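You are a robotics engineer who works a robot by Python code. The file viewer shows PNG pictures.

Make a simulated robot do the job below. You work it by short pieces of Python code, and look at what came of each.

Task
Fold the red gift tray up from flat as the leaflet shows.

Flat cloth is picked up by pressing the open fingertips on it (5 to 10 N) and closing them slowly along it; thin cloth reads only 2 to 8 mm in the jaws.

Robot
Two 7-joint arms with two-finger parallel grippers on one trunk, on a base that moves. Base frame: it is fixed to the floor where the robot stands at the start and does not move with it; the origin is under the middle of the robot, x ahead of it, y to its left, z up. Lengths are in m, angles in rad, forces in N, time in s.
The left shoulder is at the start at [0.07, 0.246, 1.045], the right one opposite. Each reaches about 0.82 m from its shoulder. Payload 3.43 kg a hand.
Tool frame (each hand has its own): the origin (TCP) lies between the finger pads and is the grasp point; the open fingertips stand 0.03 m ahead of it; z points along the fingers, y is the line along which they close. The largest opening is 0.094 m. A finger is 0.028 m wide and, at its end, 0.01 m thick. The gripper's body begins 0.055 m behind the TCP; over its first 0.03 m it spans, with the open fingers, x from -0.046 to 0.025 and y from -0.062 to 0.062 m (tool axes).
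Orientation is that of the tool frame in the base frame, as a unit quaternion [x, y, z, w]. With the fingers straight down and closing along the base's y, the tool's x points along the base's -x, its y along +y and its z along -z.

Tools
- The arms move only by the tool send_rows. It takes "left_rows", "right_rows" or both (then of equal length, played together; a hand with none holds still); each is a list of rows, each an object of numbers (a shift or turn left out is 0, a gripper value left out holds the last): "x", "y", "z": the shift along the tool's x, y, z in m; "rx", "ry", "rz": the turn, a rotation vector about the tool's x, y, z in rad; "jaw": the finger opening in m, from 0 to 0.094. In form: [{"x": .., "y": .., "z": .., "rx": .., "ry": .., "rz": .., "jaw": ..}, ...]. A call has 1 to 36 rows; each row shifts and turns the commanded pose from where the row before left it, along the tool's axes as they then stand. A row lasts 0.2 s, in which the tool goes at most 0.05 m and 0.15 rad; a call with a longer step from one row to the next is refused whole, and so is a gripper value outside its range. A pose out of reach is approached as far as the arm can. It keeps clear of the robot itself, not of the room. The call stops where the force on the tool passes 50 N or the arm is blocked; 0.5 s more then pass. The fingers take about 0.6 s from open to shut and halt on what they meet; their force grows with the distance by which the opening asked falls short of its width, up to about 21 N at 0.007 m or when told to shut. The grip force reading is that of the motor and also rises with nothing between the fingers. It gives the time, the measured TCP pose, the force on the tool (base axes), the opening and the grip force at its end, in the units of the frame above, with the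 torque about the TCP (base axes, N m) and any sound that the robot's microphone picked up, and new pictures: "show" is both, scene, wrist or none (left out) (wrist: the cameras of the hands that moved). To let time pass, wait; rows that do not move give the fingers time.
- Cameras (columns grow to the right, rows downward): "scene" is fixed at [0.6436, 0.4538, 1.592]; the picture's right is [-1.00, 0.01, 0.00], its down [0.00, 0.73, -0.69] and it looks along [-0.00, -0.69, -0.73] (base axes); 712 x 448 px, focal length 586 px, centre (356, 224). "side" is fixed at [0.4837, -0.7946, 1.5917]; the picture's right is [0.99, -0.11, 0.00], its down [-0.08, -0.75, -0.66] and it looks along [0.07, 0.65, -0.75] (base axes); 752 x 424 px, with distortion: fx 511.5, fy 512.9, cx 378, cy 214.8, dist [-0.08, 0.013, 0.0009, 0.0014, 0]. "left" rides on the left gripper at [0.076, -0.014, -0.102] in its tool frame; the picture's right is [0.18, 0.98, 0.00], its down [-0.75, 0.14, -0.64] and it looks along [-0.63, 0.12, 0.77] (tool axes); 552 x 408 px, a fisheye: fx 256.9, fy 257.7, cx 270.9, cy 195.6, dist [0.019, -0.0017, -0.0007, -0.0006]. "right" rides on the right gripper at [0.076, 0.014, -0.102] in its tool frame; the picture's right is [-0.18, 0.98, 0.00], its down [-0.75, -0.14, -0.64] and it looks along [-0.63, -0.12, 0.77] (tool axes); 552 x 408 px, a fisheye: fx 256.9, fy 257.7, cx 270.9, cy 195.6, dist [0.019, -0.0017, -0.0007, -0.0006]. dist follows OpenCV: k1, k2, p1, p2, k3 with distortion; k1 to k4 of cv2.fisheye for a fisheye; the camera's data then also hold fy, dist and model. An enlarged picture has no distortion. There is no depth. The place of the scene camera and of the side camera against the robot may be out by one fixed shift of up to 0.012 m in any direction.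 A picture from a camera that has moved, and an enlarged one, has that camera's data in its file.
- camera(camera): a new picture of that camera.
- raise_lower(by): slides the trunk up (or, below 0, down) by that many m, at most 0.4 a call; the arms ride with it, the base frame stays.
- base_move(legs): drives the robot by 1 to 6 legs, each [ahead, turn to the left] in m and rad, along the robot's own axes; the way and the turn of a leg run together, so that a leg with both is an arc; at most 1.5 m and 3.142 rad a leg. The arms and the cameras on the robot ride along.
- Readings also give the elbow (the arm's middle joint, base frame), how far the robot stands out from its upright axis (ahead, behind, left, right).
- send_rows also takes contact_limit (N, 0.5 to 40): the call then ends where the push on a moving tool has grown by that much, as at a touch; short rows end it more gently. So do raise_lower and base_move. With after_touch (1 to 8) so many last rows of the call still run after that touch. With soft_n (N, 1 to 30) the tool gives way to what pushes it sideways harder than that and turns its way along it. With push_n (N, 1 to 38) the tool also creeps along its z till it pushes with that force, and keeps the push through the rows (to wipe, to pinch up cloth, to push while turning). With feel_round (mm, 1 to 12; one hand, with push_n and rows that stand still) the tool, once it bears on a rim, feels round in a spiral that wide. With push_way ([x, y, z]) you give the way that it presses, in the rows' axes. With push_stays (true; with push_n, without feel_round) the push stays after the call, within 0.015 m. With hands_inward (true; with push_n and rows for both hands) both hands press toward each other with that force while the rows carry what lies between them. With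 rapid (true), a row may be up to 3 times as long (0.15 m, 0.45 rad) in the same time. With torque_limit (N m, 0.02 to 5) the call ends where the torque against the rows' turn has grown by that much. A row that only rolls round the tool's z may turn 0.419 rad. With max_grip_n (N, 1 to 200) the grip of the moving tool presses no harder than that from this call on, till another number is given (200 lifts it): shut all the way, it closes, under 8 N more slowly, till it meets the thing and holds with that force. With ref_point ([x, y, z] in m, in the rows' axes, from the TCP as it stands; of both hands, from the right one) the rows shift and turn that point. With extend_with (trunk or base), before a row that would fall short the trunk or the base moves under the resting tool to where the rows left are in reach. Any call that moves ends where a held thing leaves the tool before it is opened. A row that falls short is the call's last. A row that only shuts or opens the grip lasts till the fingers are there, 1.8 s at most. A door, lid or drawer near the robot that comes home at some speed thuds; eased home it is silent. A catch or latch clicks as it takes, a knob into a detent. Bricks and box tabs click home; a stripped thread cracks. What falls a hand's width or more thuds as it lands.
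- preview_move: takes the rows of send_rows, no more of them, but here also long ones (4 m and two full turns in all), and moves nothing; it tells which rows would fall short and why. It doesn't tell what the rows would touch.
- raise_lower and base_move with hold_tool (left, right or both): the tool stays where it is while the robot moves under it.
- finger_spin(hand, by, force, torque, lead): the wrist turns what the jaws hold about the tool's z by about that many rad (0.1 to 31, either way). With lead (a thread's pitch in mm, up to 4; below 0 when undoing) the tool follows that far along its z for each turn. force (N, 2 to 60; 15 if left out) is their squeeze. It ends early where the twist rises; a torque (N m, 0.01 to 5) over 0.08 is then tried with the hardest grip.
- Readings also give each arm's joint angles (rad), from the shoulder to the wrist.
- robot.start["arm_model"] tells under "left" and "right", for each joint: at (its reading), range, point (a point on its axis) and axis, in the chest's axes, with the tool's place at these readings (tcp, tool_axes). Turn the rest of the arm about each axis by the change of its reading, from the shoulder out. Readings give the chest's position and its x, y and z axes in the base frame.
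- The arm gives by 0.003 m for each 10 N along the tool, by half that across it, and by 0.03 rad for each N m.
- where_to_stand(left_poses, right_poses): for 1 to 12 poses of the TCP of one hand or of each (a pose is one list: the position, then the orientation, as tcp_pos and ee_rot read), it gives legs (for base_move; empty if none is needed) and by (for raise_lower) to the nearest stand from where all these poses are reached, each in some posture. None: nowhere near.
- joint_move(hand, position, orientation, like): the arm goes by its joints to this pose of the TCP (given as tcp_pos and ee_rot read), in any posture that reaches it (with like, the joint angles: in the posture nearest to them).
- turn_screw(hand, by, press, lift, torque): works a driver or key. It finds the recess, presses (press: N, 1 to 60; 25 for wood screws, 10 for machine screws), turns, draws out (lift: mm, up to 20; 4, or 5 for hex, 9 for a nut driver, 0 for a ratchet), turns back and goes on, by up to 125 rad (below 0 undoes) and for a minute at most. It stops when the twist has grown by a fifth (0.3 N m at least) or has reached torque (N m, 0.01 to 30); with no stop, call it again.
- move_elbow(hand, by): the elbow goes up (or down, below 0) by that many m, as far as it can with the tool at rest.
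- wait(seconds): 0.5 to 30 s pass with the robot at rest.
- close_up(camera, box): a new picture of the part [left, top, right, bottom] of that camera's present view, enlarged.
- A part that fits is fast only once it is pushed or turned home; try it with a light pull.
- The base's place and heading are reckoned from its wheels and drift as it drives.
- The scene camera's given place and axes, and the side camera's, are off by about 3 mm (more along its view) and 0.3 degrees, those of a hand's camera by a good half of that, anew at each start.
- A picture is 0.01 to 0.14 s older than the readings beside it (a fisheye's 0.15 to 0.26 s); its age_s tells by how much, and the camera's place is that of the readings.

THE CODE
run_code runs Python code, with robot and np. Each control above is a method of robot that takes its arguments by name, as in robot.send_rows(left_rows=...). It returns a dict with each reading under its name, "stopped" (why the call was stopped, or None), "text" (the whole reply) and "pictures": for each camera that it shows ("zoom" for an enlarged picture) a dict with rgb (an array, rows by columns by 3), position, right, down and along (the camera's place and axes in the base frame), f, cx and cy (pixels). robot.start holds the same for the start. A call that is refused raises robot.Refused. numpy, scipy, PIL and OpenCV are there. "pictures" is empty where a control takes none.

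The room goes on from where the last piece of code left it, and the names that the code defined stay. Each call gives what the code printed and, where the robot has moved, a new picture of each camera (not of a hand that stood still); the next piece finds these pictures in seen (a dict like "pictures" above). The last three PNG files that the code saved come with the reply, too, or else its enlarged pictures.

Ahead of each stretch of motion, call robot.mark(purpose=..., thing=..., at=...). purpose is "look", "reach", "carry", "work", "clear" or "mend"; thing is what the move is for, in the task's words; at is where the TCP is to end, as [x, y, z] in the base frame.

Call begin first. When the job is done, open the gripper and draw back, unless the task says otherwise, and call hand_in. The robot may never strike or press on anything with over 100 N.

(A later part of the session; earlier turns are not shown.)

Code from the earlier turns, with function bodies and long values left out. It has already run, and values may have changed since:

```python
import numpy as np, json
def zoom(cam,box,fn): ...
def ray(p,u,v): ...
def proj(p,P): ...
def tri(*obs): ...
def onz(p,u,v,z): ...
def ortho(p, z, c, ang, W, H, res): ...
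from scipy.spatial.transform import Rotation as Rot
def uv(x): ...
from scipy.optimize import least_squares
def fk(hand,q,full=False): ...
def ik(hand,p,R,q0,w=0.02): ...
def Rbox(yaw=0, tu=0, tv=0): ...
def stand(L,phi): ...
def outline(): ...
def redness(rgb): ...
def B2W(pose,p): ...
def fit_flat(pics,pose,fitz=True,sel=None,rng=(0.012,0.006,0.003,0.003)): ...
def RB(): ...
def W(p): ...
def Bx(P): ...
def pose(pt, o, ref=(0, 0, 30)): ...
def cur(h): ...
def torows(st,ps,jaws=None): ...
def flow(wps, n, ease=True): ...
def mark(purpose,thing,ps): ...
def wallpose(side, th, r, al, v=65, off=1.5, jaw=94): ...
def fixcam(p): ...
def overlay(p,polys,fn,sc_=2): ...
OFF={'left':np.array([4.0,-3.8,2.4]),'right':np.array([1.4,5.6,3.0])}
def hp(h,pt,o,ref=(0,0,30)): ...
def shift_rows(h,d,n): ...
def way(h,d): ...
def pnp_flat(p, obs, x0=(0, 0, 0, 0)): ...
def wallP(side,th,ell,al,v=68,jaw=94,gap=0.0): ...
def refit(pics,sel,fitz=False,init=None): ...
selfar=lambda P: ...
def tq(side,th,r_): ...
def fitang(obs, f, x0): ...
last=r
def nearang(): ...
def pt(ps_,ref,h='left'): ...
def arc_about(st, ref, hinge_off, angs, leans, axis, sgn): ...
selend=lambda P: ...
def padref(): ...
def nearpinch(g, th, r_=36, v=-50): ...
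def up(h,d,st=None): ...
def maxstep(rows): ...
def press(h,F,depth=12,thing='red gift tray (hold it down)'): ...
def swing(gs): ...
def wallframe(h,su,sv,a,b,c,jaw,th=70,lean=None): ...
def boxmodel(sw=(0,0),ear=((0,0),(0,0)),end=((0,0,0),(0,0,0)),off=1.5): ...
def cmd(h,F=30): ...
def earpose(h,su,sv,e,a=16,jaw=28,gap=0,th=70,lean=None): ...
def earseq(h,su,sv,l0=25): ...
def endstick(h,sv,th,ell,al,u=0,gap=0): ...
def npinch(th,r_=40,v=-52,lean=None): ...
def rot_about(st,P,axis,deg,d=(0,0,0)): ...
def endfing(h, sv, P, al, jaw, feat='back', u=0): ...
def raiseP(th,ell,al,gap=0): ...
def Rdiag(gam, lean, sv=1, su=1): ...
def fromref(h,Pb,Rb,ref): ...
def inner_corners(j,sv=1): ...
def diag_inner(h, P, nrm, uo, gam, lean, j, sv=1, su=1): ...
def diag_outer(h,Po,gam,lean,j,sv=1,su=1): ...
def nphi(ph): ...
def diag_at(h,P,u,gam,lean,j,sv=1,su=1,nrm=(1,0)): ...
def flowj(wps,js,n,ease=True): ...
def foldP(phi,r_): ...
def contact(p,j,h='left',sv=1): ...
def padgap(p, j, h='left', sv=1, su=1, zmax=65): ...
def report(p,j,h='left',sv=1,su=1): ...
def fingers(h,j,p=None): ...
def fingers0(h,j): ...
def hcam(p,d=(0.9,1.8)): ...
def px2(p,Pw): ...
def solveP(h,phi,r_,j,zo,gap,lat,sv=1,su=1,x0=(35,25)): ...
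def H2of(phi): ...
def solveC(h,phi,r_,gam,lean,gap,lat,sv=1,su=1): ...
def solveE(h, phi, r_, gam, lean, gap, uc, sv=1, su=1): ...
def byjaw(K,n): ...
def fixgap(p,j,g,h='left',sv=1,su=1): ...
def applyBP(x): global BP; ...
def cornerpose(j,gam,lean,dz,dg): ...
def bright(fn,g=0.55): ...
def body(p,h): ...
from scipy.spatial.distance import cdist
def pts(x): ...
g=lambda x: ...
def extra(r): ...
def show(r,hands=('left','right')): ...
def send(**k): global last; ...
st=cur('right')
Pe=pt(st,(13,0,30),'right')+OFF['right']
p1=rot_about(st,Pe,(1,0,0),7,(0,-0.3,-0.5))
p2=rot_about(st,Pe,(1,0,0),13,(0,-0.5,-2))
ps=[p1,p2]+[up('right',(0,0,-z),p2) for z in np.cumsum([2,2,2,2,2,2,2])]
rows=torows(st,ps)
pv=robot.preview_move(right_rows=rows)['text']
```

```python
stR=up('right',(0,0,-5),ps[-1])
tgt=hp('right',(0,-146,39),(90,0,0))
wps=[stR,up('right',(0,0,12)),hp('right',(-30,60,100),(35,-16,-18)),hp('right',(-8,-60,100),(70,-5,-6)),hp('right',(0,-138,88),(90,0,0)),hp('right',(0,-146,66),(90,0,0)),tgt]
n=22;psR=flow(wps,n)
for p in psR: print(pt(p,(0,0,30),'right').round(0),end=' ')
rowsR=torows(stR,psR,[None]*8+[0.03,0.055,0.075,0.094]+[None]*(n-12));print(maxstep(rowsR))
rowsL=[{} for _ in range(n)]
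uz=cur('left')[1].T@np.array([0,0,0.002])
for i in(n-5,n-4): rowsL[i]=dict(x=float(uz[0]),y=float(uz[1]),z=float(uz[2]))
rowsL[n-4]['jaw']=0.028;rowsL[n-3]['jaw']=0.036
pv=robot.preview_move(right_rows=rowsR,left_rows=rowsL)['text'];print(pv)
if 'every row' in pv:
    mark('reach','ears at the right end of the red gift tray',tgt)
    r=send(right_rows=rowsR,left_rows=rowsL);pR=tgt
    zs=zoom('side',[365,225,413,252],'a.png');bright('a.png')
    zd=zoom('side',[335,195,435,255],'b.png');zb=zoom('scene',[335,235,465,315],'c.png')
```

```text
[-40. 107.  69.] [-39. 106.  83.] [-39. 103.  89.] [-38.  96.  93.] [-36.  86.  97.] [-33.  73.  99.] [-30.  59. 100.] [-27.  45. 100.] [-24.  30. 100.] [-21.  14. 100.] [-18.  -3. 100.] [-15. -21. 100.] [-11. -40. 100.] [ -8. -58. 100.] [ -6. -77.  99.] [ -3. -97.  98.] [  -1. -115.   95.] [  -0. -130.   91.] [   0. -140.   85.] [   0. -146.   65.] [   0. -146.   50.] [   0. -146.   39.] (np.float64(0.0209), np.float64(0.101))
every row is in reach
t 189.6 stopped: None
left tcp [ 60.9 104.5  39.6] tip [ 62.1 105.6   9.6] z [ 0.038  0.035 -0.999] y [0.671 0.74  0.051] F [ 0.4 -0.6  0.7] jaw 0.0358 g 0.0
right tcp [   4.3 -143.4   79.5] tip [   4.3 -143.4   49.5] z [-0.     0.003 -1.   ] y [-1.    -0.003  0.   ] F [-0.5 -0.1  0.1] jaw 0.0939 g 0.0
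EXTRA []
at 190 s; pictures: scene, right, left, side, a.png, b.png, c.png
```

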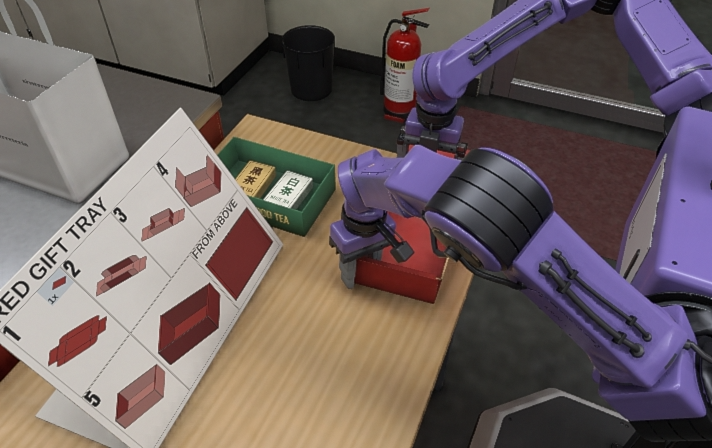

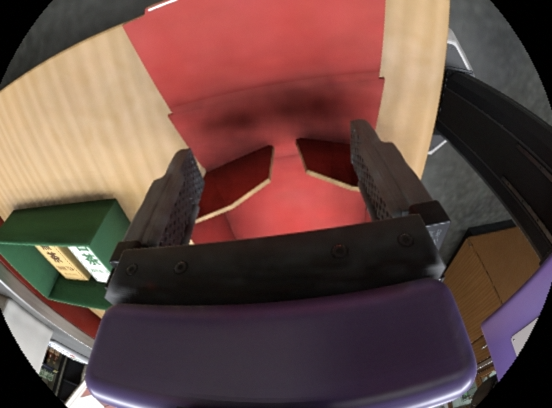

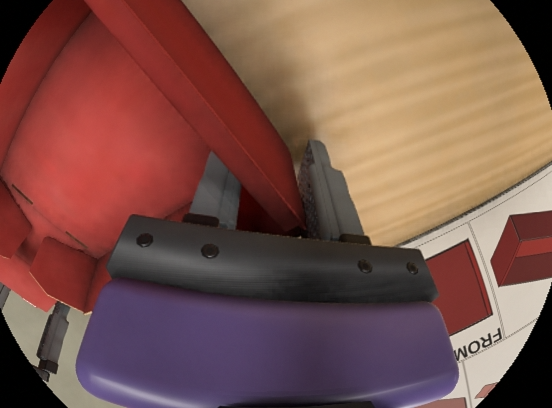

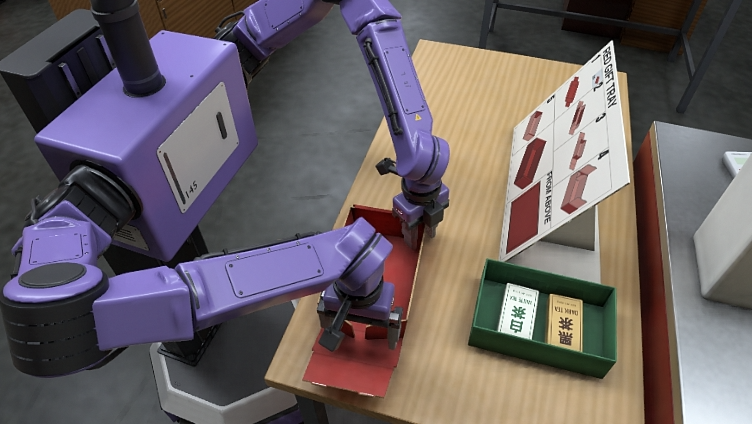

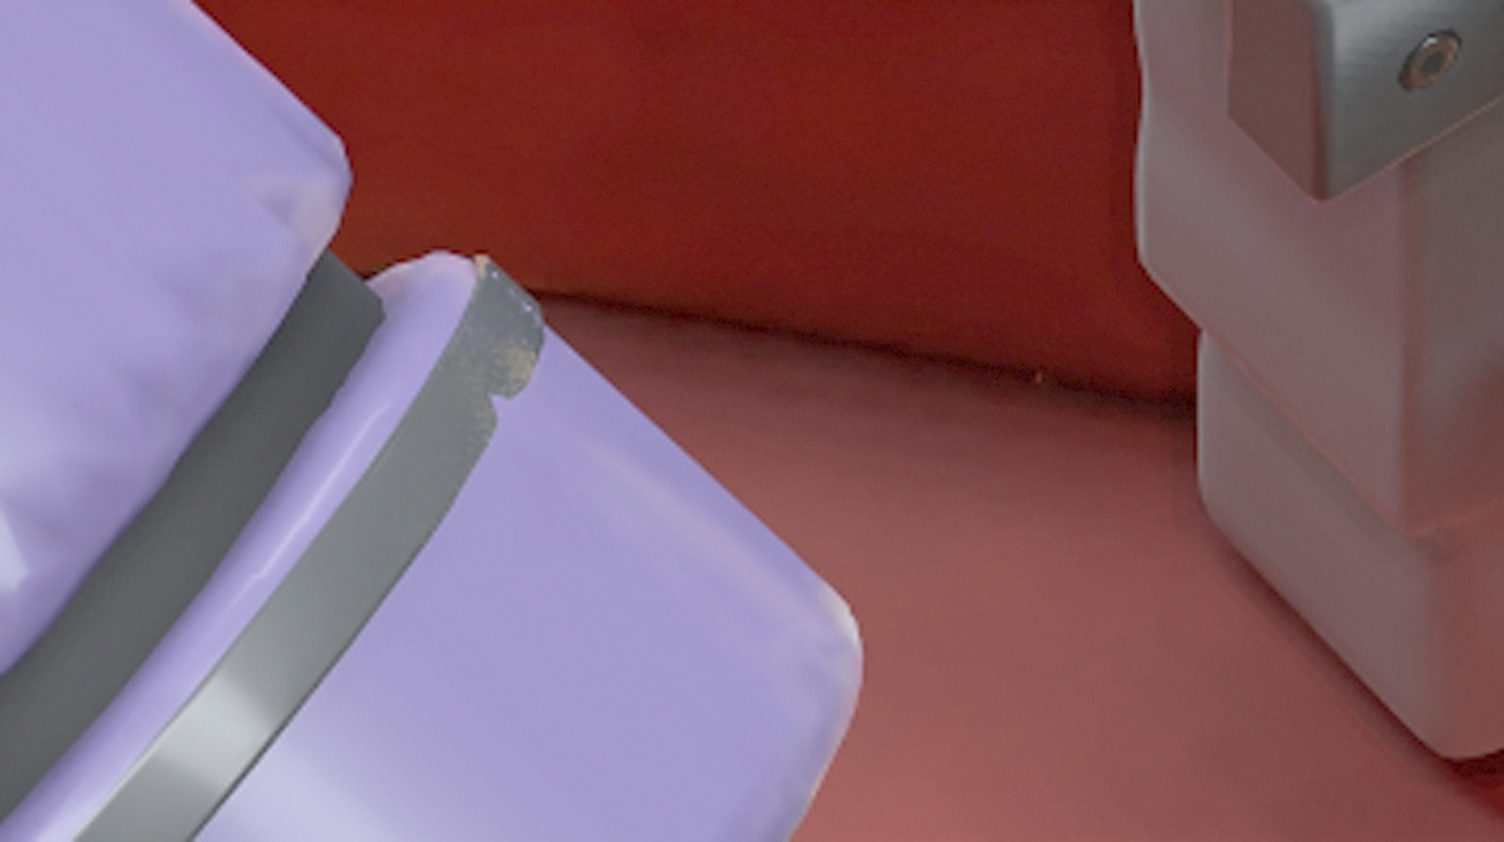

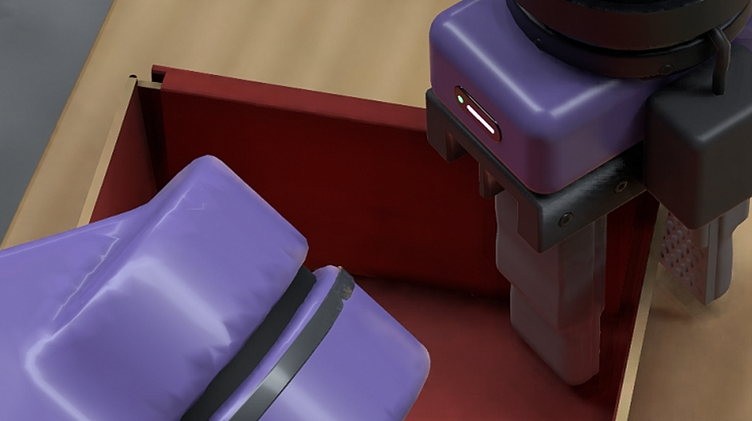

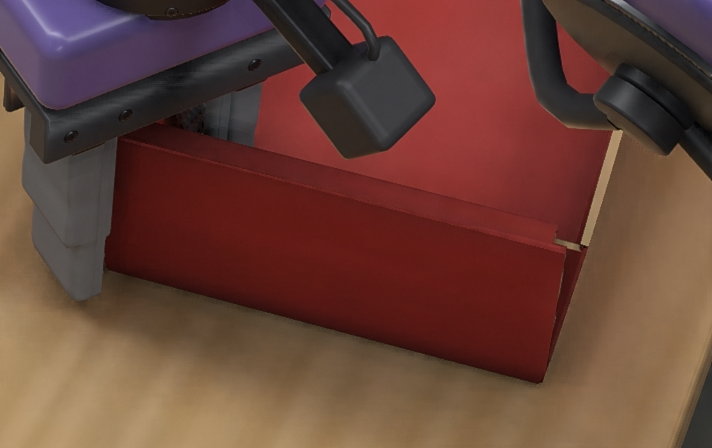

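```python
st=cur('left');o=(-90,0,8)
tgt=hp('left',(4,40,8),o,(14,0,30))
wps=[st,up('left',(0,0,45)),up('left',(-2,-2,70)),hp('left',(35,68,86),(-62,0,3)),hp('left',(10,42,62),(-85,0,7),(14,0,30)),hp('left',(4,40,30),o,(14,0,30)),tgt]
n=14;ps=flow(wps,n)
jw=[None]*5+[0.02,0.0]+[None]*(n-7)
jn=[36]*6+[20]+[0]*(n-7)
BR=body(cur('right'),'right')
for p,j in zip(ps,jn): print(pt(p,(0,-j/2-5,30)).round(0),pt(p,(0,j/2+5,30)).round(0),(cdist(body(p,'left'),BR).min()*1000).round(0))
rows=torows(st,ps,jw);print(maxstep(rows))
pv=robot.preview_move(left_rows=rows)['text'];print(pv)
```

```text
[48. 92. 18.] [ 79. 126.  20.] 121.0
[48. 92. 38.] [ 79. 126.  40.] 121.0
[48. 91. 65.] [ 79. 125.  67.] 121.0
[43. 87. 78.] [ 76. 120.  80.] 119.0
[35. 79. 83.] [ 70. 108.  83.] 114.0
[24. 68. 85.] [63. 93. 85.] 106.0
[22. 61. 86.] [48. 75. 86.] 98.0
[24. 54. 85.] [33. 58. 84.] 92.0
[18. 42. 80.] [28. 45. 80.] 86.0
[13. 33. 73.] [23. 35. 73.] 81.0
[ 7. 28. 65.] [17. 29. 65.] 83.0
[ 0. 26. 44.] [10. 27. 44.] 85.0
[-1. 26. 23.] [ 9. 26. 23.] 89.0
[-1. 26. 10.] [ 9. 26. 10.] 90.0
(np.float64(0.0274), np.float64(0.107))
every row is in reach
at 190 s; pictures: scene, side
```

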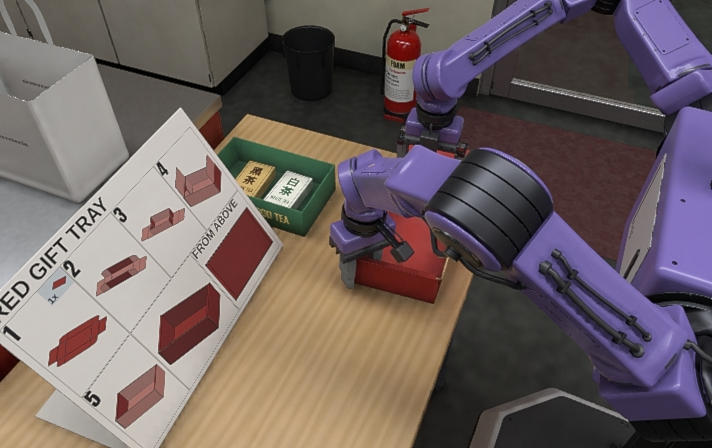

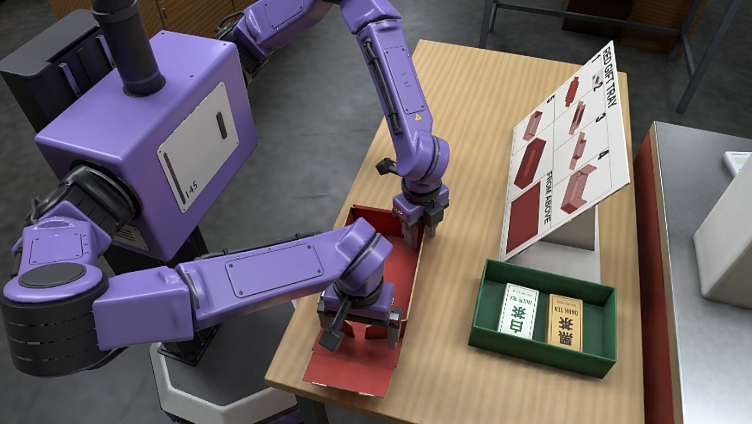

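```python
mark('reach','floor of the red gift tray (to hold it down)',tgt)
r=send(left_rows=rows)
r=press('left',20,depth=14)
zb=zoom('scene',[335,235,465,315],'b.png');zc=zoom('side',[290,270,430,405],'c.png');zr=zoom('right',[130,20,420,250],'a.png')
```

```text
t 193.0 stopped: None
left tcp [-0.2 27.2 42.6] tip [-0.2 23.1 12.9] z [-0.001 -0.135 -0.991] y [ 1.    -0.001 -0.001] F [ 0.4 -0.3 -0.6] jaw 0.0 g 16.6
right tcp [   4.5 -143.9   79.1] tip [   4.4 -143.8   49.1] z [-0.     0.003 -1.   ] y [-1.    -0.003  0.   ] F [ 0.4  0.  -0.7] jaw 0.0939 g 0.0
EXTRA []
t 194.3 stopped: stopped in row 4 (left hand): the force on the tool changed by as much as was asked; the commanded pose now lies on the row's line, as far along as the tool got
left tcp [ 1.3 28.1 38.3] tip [ 1.2 24.1  8.6] z [-0.003 -0.133 -0.991] y [ 1.    -0.004 -0.002] F [0.7 0.4 0.9] jaw 0.0 g 16.4
right tcp [   4.  -143.5   79.7] tip [   4.  -143.4   49.7] z [-0.     0.003 -1.   ] y [-1.    -0.003  0.   ] F [ 0.3  0.9 -0.6] jaw 0.0939 g 0.0
EXTRA ["stopped in row 4 (left hand): the force on the tool changed by as much as was asked; the commanded pose now lies on the row's line, as far along as the tool got"]
t 195.7 stopped: None
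left tcp [ 1.2 28.  37.9] tip [ 1.3 24.   8.2] z [ 0.002 -0.134 -0.991] y [ 1.    -0.001  0.002] F [-1.9  0.7 19. ] jaw 0.0 g 17.0
right tcp [   3.7 -143.4   80.6] tip [   3.7 -143.4   50.6] z [ 0.003  0.    -1.   ] y [-1.    -0.003 -0.003] F [ 0.3 -0.3  0.4] jaw 0.0939 g 0.0
EXTRA ['left_still pressing with: 20']
at 196 s; pictures: scene, left, side, b.png, c.png, a.png
```

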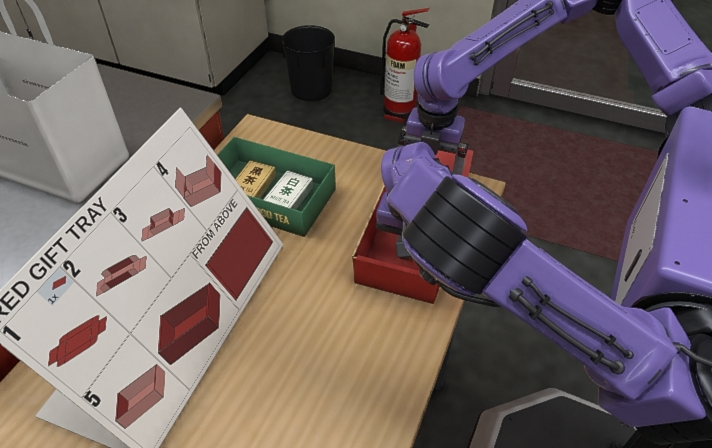

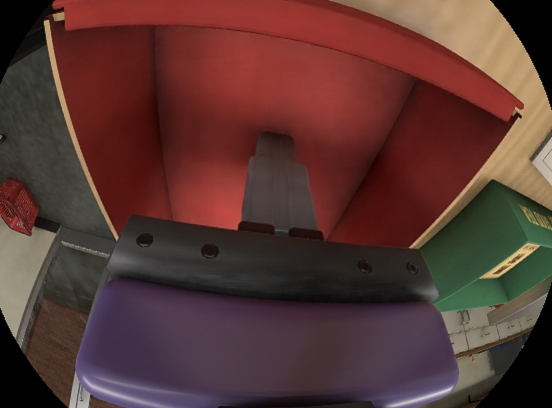

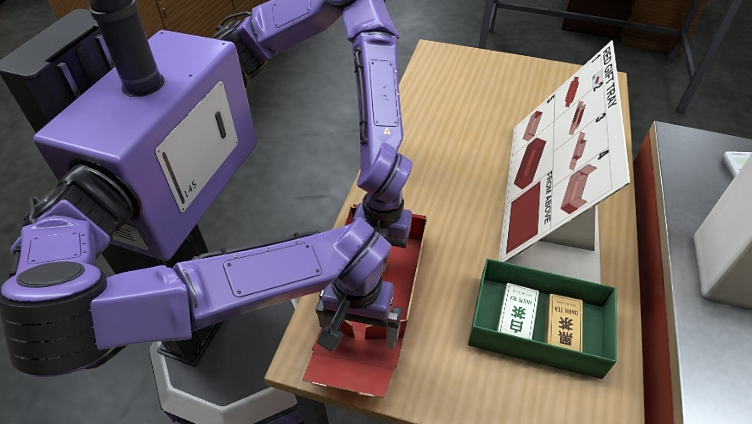

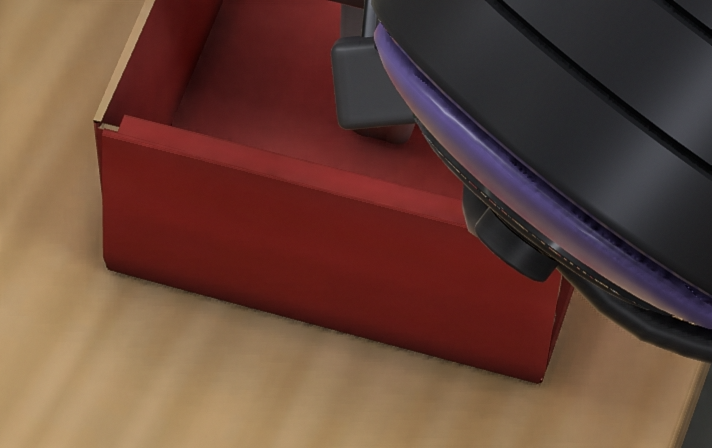

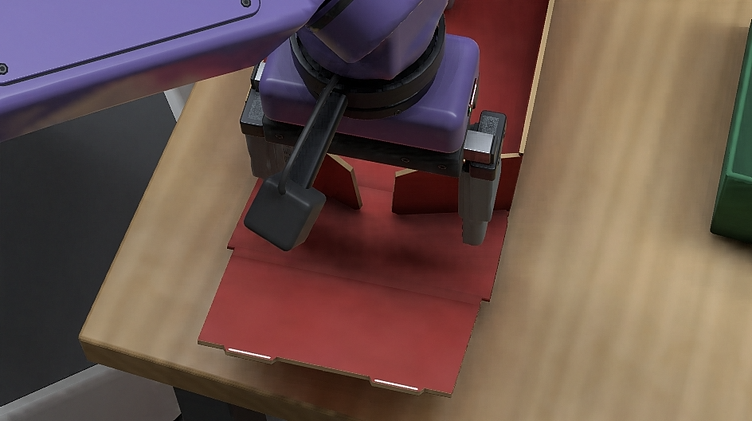

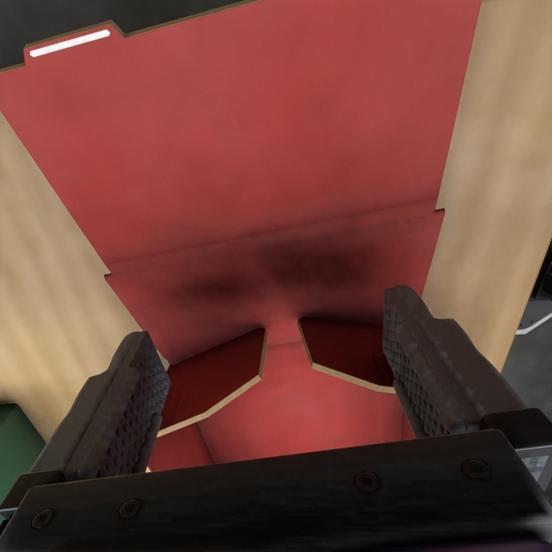

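```python
OFF['left']=np.array([-1.5,-3.5,6.3])
def pts(x):
    th,fw,t0=x[3:6]
    a=dict(sw=(84,fw),end=((t0,0,0),(th,85,95)))
    Mo=boxmodel(off=-1.5,**a);Mm=boxmodel(off=0,**a);Mi=boxmodel(off=1.5,**a)
    Q=Rot.from_rotvec([0,0,np.radians(x[2])]).as_matrix()
    f=lambda P:W(Q@np.array(P,float)+[x[0],x[1],0])
    return [(zb,f((71.3,114.7,-2.6)),(108,268)),(zb,f((-71.3,114.7,-2.6)),(542,383)),(zb,f(Mm['sw1'][2]),(97,121)),(zb,f(Mo['out1'][2]),(101,135)),
            (zc,f(Mm['sw1'][1]),(523,153)),(zc,f(Mi['in0'][3]),(198,341)),(zc,f(Mi['in0'][2]),(451,392)),(zc,f(Mi['out0'][3]),(228,247)),(zc,f(Mi['out0'][2]),(490,299))]
wt=np.repeat([1,1,1,1,2,1,1,1,1],2)
g=lambda x:np.concatenate([px2(fixcam(p),P)-2*np.array(px) for p,P,px in pts(x)])*wt
s=least_squares(g,[0,0,0,88,84,20]);print(s.x.round(1));print((s.fun/wt).round(0).reshape(-1,2).T)
applyBP(s.x);t0_,fw_=s.x[5],s.x[4]
c=cur('right')
for ref,px in(((13.5,-47,29.7),(146,331)),((13.5,47,29.7),(388,288))): print((px2(zr,c[0]+c[1]@np.array(ref)/1000)-2*np.array(px)).round(0))
def pts(x):
    a=dict(sw=(x[3],fw_),ear=((x[4],90),(x[5],90)),end=((t0_,0,0),(88,85,95)))
    Mm=boxmodel(off=0,**a);Mi=boxmodel(off=1.5,**a)
    f=lambda P:W(np.array(P,float)+x[:3])
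    return [(f(Mi['out0'][2]),(105,275)),(f(Mi['out0'][3]),(444,210)),(f(Mm['ear10'][3]),(261,378)),(f(Mm['ear10'][4]),(265,329)),(f(Mm['ear10'][2]),(208,415)),(f(Mm['ear00'][3]),(312,364)),(f(Mm['ear00'][4]),(300,320)),(f(Mm['ear00'][2]),(372,386))]
g=lambda x:np.concatenate([px2(zr,P)-2*np.array(px) for P,px in pts(x)])
s=least_squares(g,[1.5,2,6,84,70,70]);print(s.x.round(1));print(s.fun.round(0).reshape(-1,2).T);show(last)
```

```text
[-1.2 -0.1  0.3 88.2 85.8 21.2]
[[ -7.  11.  -6.   1.  -3.   2.   2.   2.   1.]
 [ -3.  -3.   1.   0.   1.   2.   7. -10.  -9.]]
[-2.  7.]
[-16.  11.]
[-1.8  0.6  1.9 85.9 71.6 74.3]
[[-1.  2.  2.  6. -3. -7. -8.  7.]
 [ 5.  1. -4.  2. -3. -2.  0. -0.]]
t 195.7 stopped: None
left tcp [ 2.6 28.2 37.9] tip [ 2.6 24.1  8.2] z [ 0.001 -0.134 -0.991] y [ 1.    -0.006  0.002] F [-1.9  0.7 19. ] jaw 0.0 g 17.0
right tcp [   4.2 -143.3   80.6] tip [   4.3 -143.3   50.6] z [ 0.003  0.    -1.   ] y [-1.     0.002 -0.003] F [ 0.3 -0.3  0.4] jaw 0.0939 g 0.0
EXTRA ['left_still pressing with: 20']
at 196 s; pictures: none, as the robot has not moved
```

```python
OFF['right']=np.array([0,2,5.])
st=cur('right')
pin=hp('right',(0,-84,40),(90,0,0))
ps1=flow([st,hp('right',(0,-124,41),(90,0,0)),pin],7)
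Pf=raiseP(41,13,25,gap=11);print(Pf)
pf=endfing('right',-1,Pf,25,66)
wps=[pin,hp('right',(0,-102,56),(90,0,0)),hp('right',(0,-135,94),(76,0,-2)),hp('right',(0,-200,114),(42,0,-10)),hp('right',(0,-258,101),(8,0,-21)),endfing('right',-1,(118,88),25,66),pf]
ps2,jj=flowj(wps,[94,94,94,78,66,66,66],19)
def flapclear(p,j,th=41):
    t=np.radians(th);best=1e9
    for x in(-14,14):
        for y in(-j/2-9.5,-j/2,j/2,j/2+9.5):
            for z in(30,15,0):
                q=pt(p,(x,y,z),'right');w=np.array([-q[1]-113.6,q[2]+1.5]);d=np.array([np.cos(t),np.sin(t)])
                l=np.clip(w@d,0,140.5);best=min(best,np.linalg.norm(w-l*d)-1.5)
    return best
BL=body(cur('left'),'left')
for p,j in zip(ps1+ps2,[94]*7+list(jj)): print(pt(p,(0,0,30),'right').round(0),round(j),'flap',round(flapclear(p,j)),'L',(cdist(body(p,'right'),BL).min()*1000).round(0))
jw=[None]*19;jw[7]=0.086;jw[8]=0.080;jw[9]=0.075;jw[10]=0.070;jw[11]=0.066
rows=torows(st,ps1+ps2,[None]*7+jw);print(maxstep(rows));print(robot.preview_move(right_rows=rows)['text'])
```

```text
[109.1565  71.0796]
[   3. -140.   44.] 94 flap 6 L 86.0
[   1. -132.   42.] 94 flap 10 L 77.0
[  -0. -121.   41.] 94 flap 16 L 67.0
[  -1. -110.   40.] 94 flap 24 L 55.0
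[ -1. -99.  40.] 94 flap 31 L 44.0
[ -1. -89.  40.] 94 flap 36 L 35.0
[ -0. -84.  40.] 94 flap 40 L 30.0
[ -0. -95.  50.] 94 flap 40 L 42.0
[  -0. -107.   61.] 94 flap 40 L 55.0
[  -0. -118.   75.] 94 flap 41 L 64.0
[  -0. -128.   89.] 94 flap 41 L 74.0
[  -0. -140.   96.] 94 flap 35 L 82.0
[  -0. -152.  102.] 92 flap 27 L 92.0
[  -0. -164.  107.] 89 flap 19 L 105.0
[  -0. -177.  111.] 85 flap 13 L 117.0
[  -0. -189.  113.] 81 flap 17 L 130.0
[  -0. -202.  114.] 78 flap 18 L 144.0
[  -0. -213.  114.] 75 flap 22 L 160.0
[  -0. -225.  112.] 72 flap 31 L 175.0
[  -0. -235.  110.] 69 flap 27 L 190.0
[  -0. -245.  107.] 67 flap 24 L 205.0
[  -0. -254.  103.] 66 flap 22 L 219.0
[  -0. -262.   97.] 66 flap 20 L 232.0
[  -0. -269.   81.] 66 flap 11 L 243.0
[   0. -269.   66.] 66 flap 11 L 245.0
[  -0. -261.   53.] 66 flap 10 L 235.0
(np.float64(0.0182), np.float64(0.123))
every row is in reach
at 196 s; pictures: scene, side
```

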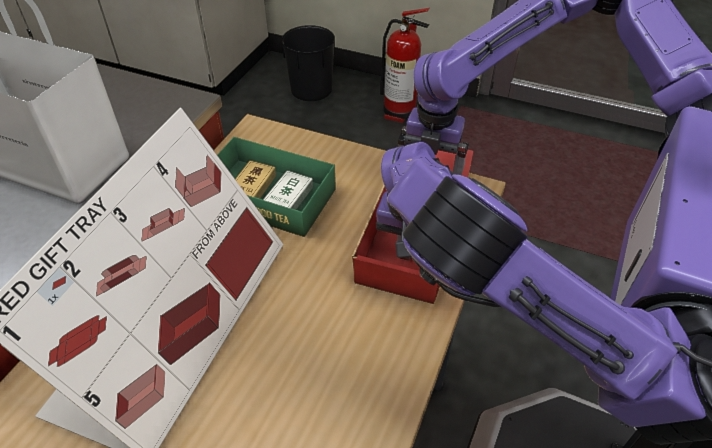

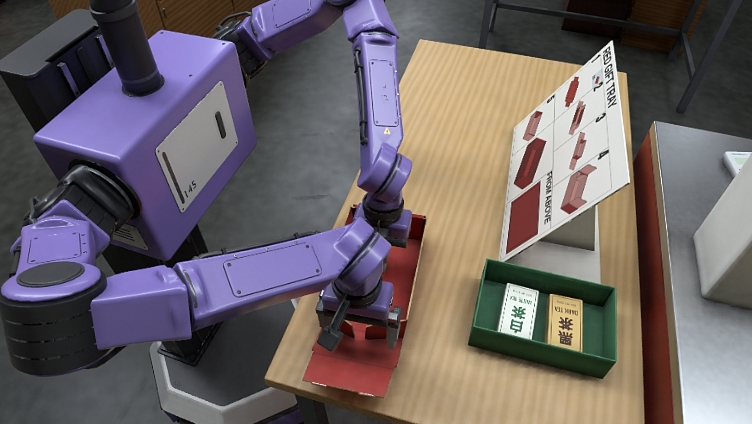

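```python
mark('work','ears at the right end of the red gift tray (fold them well in)',pin)
r=send(right_rows=torows(st,ps1))
zc=zoom('side',[290,250,440,400],'c0.png')
Mo=boxmodel(sw=(86,86),ear=((158,90),(158,90)),end=((41,0,0),(88,85,95)),off=1.5)
overlay(zc,Mo,'c.png');overlay(hcam(robot.camera(camera='right')['pictures']['right'],(0,0)),{k:v+[-1.8,0.6,1.9] for k,v in Mo.items()},'a.png')
```

```text
t 197.6 stopped: None
left tcp [ 2.6 28.2 37.9] tip [ 2.7 24.2  8.2] z [ 0.003 -0.133 -0.991] y [ 1.    -0.005  0.003] F [-2.2  0.6 18.7] jaw 0.0 g 15.9
right tcp [ -1.9 -82.6  74. ] tip [ -1.9 -82.6  44. ] z [ 0.002 -0.001 -1.   ] y [-1.     0.002 -0.002] F [-0.1 -2.  -0.2] jaw 0.0934 g 0.1
EXTRA ['left_still pressing with: 20']
at 198 s; pictures: scene, right, side, c0.png, c.png, a.png
```

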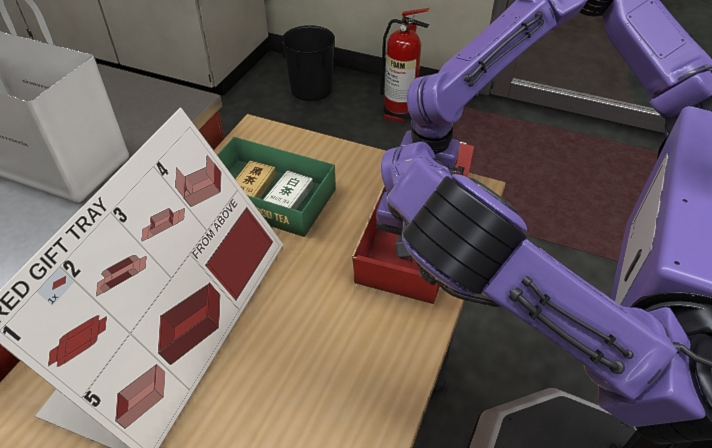

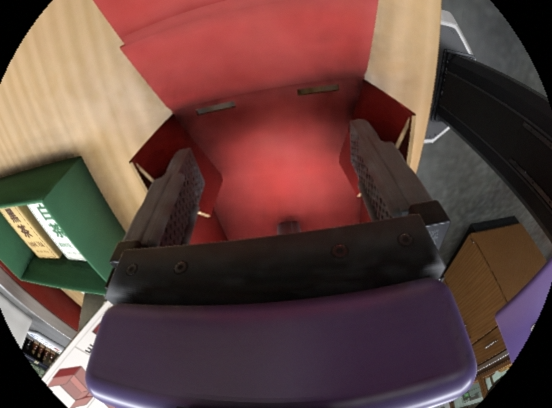

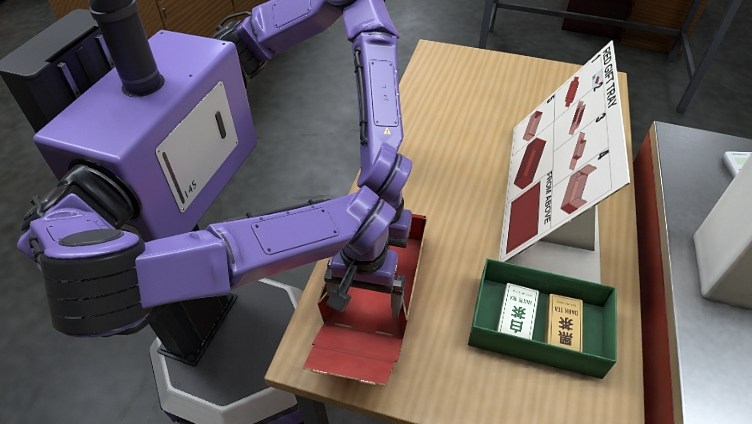

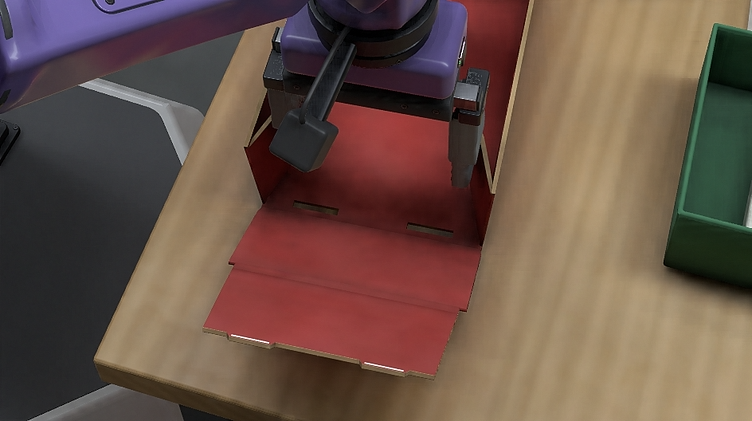

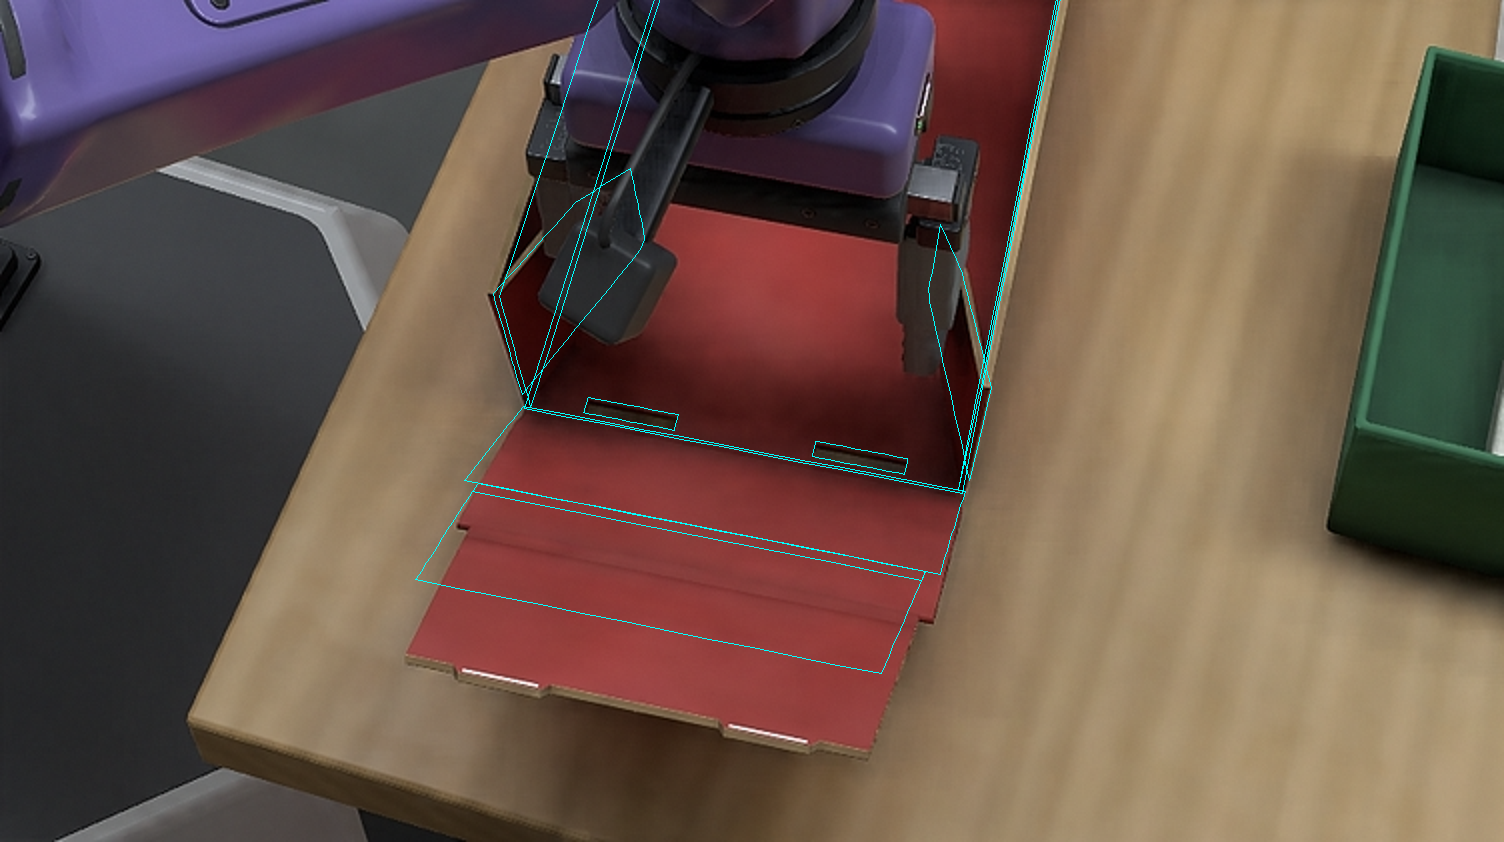

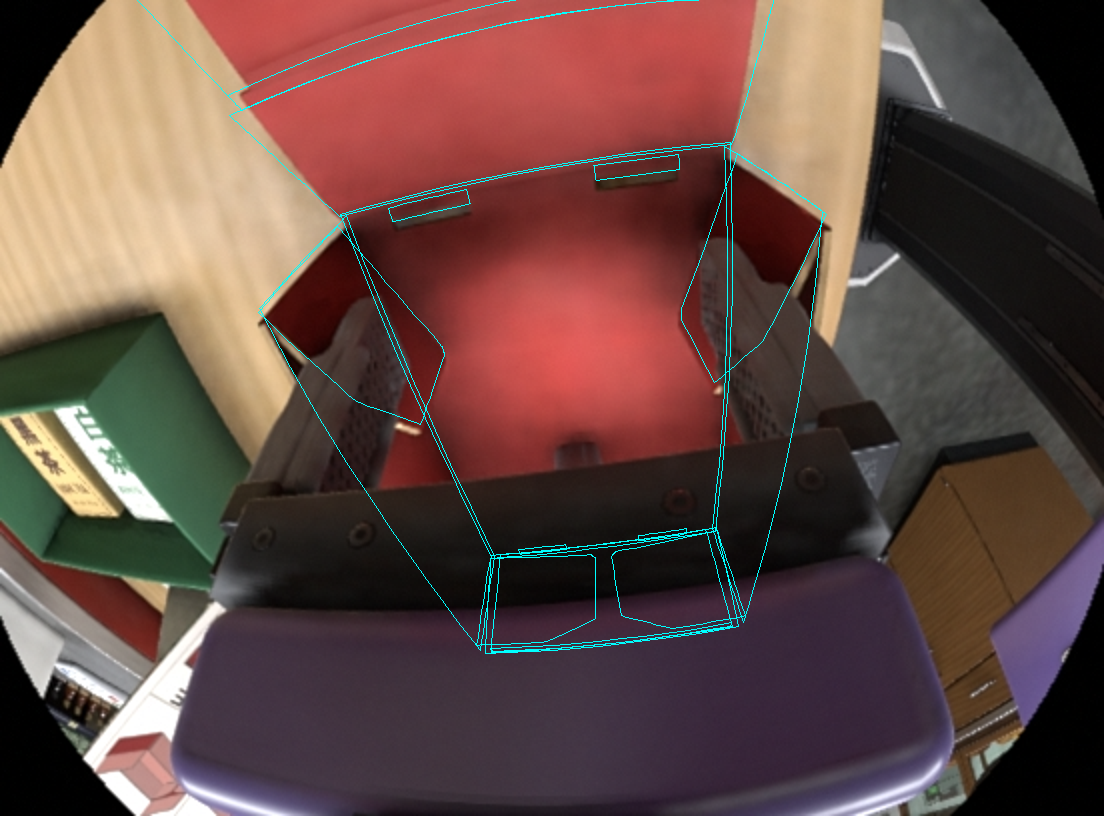

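```python
obs=[(zc,'in0',3,(406,656)),(zc,'in0',2,(870,750)),(zc,'out0',3,(458,522)),(zc,'out0',2,(935,619))]
x,res=fitang(obs,lambda x:boxmodel(sw=(86,86),end=((x[0],x[1]/2,x[1]/2),(88,85,95))),[30,0]);print(x,res)
M=boxmodel(sw=(86,86),end=((x[0],x[1]/2,x[1]/2),(88,85,95)),off=0);E=M['in0'][2];print(E.round(1),'s',-E[1]-113.6)
thE=np.degrees(np.arctan2(E[2]+1.5,-E[1]-113.6));print(thE)
st=cur('right')
Pf=raiseP(thE,14,30,gap=10);print(Pf)
pf=endfing('right',-1,Pf,30,66)
wps=[st,hp('right',(0,-102,56),(90,0,0)),hp('right',(0,-138,90),(74,0,-3)),hp('right',(0,-208,101),(40,0,-13)),hp('right',(0,-268,84),(7,0,-25)),endfing('right',-1,(130,70),30,66),pf]
ps2,jj=flowj(wps,[94,94,94,78,66,66,66],19)
for p,j in zip(ps2,jj): print(pt(p,(0,0,30),'right').round(0),round(j),'flap',round(flapclear(p,j,thE)),'outer',pt(p,(0,-j/2-9,30),'right').round(0))
jw=[None]*19;jw[7]=0.086;jw[8]=0.080;jw[9]=0.075;jw[10]=0.070;jw[11]=0.066
rows=torows(st,ps2,jw);print(maxstep(rows));print(robot.preview_move(right_rows=rows)['text'])
```

```text
[29.   5.1] [ 2. -1.  0.  1.  2.  1. -1. -1.]
[  64.  -230.6   70.3] s 117.02176050372222
31.516573455852214
[119.5764  51.9221]
[ -1. -95.  50.] 94 flap 44 outer [ 55. -96.  50.]
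[   0. -107.   61.] 94 flap 47 outer [  56. -108.   61.]
[   0. -117.   73.] 94 flap 49 outer [  56. -123.   72.]
[   0. -128.   84.] 94 flap 50 outer [  55. -138.   83.]
[  -0. -139.   90.] 94 flap 47 outer [  54. -155.   89.]
[  -0. -152.   94.] 93 flap 39 outer [  51. -173.   91.]
[  -0. -165.   96.] 90 flap 31 outer [  47. -191.   93.]
[  -0. -179.   99.] 86 flap 22 outer [  42. -209.   94.]
[  -0. -193.  100.] 82 flap 18 outer [  37. -226.   94.]
[  -0. -207.  101.] 78 flap 21 outer [  31. -242.   93.]
[  -0. -220.  101.] 75 flap 22 outer [  26. -257.   90.]
[  -0. -232.   99.] 72 flap 28 outer [  20. -270.   87.]
[  -0. -243.   96.] 69 flap 36 outer [  15. -281.   82.]
[  -0. -254.   92.] 67 flap 30 outer [  11. -292.   76.]
[  -0. -263.   87.] 66 flap 26 outer [   7. -301.   70.]
[  -0. -272.   80.] 66 flap 22 outer [   4. -309.   61.]
[  -0. -279.   60.] 66 flap 10 outer [   1. -316.   40.]
[  -0. -279.   43.] 66 flap 10 outer [   0. -315.   22.]
[   0. -270.   31.] 66 flap 9 outer [   0. -306.   10.]
(np.float64(0.022), np.float64(0.125))
every row is in reach
at 198 s; pictures: scene, side
```

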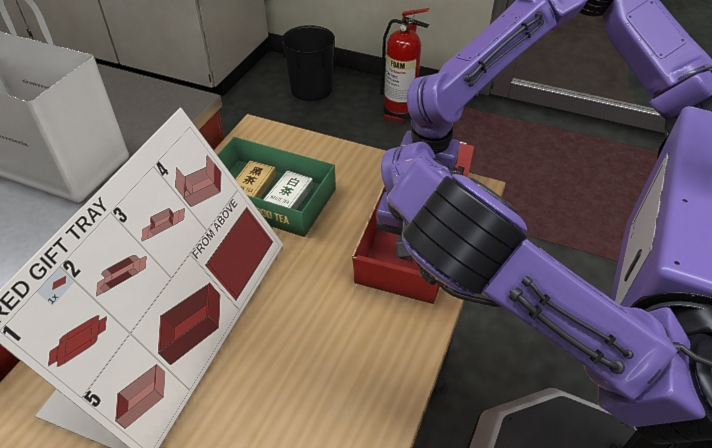

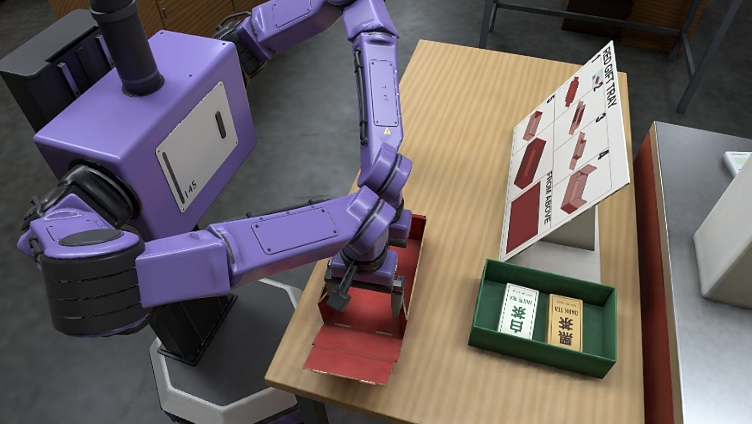

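```python
mark('reach','right end flap of the red gift tray',pf)
r=send(right_rows=rows)
zc=zoom('scene',[360,110,480,230],'c0.png');zr=zoom('right',[200,20,552,330],'a.png')
Mo=boxmodel(sw=(86,86),ear=((84,90),(84,90)),end=((29,2.5,2.5),(88,85,95)),off=0)
zs=zoom('side',[290,250,440,400],'b0.png');Mo.update(fingers('right',66))
overlay(zs,Mo,'b.png');overlay(zr,{k:v+[-1,2,4] for k,v in Mo.items()},'a.png')
```

```text
t 202.7 stopped: None
left tcp [ 2.6 28.1 37.9] tip [ 2.7 24.1  8.2] z [ 0.003 -0.133 -0.991] y [ 1.    -0.005  0.003] F [-2.2  0.8 20.8] jaw 0.0 g 16.6
right tcp [   2.9 -283.4   62. ] tip [   2.9 -268.3   36.1] z [-0.001  0.505 -0.863] y [-0.003  0.863  0.505] F [ 0.8 -0.9  0.4] jaw 0.0661 g 0.1
EXTRA ['left_still pressing with: 20']
at 203 s; pictures: scene, right, side, b0.png, b.png, a.png
```

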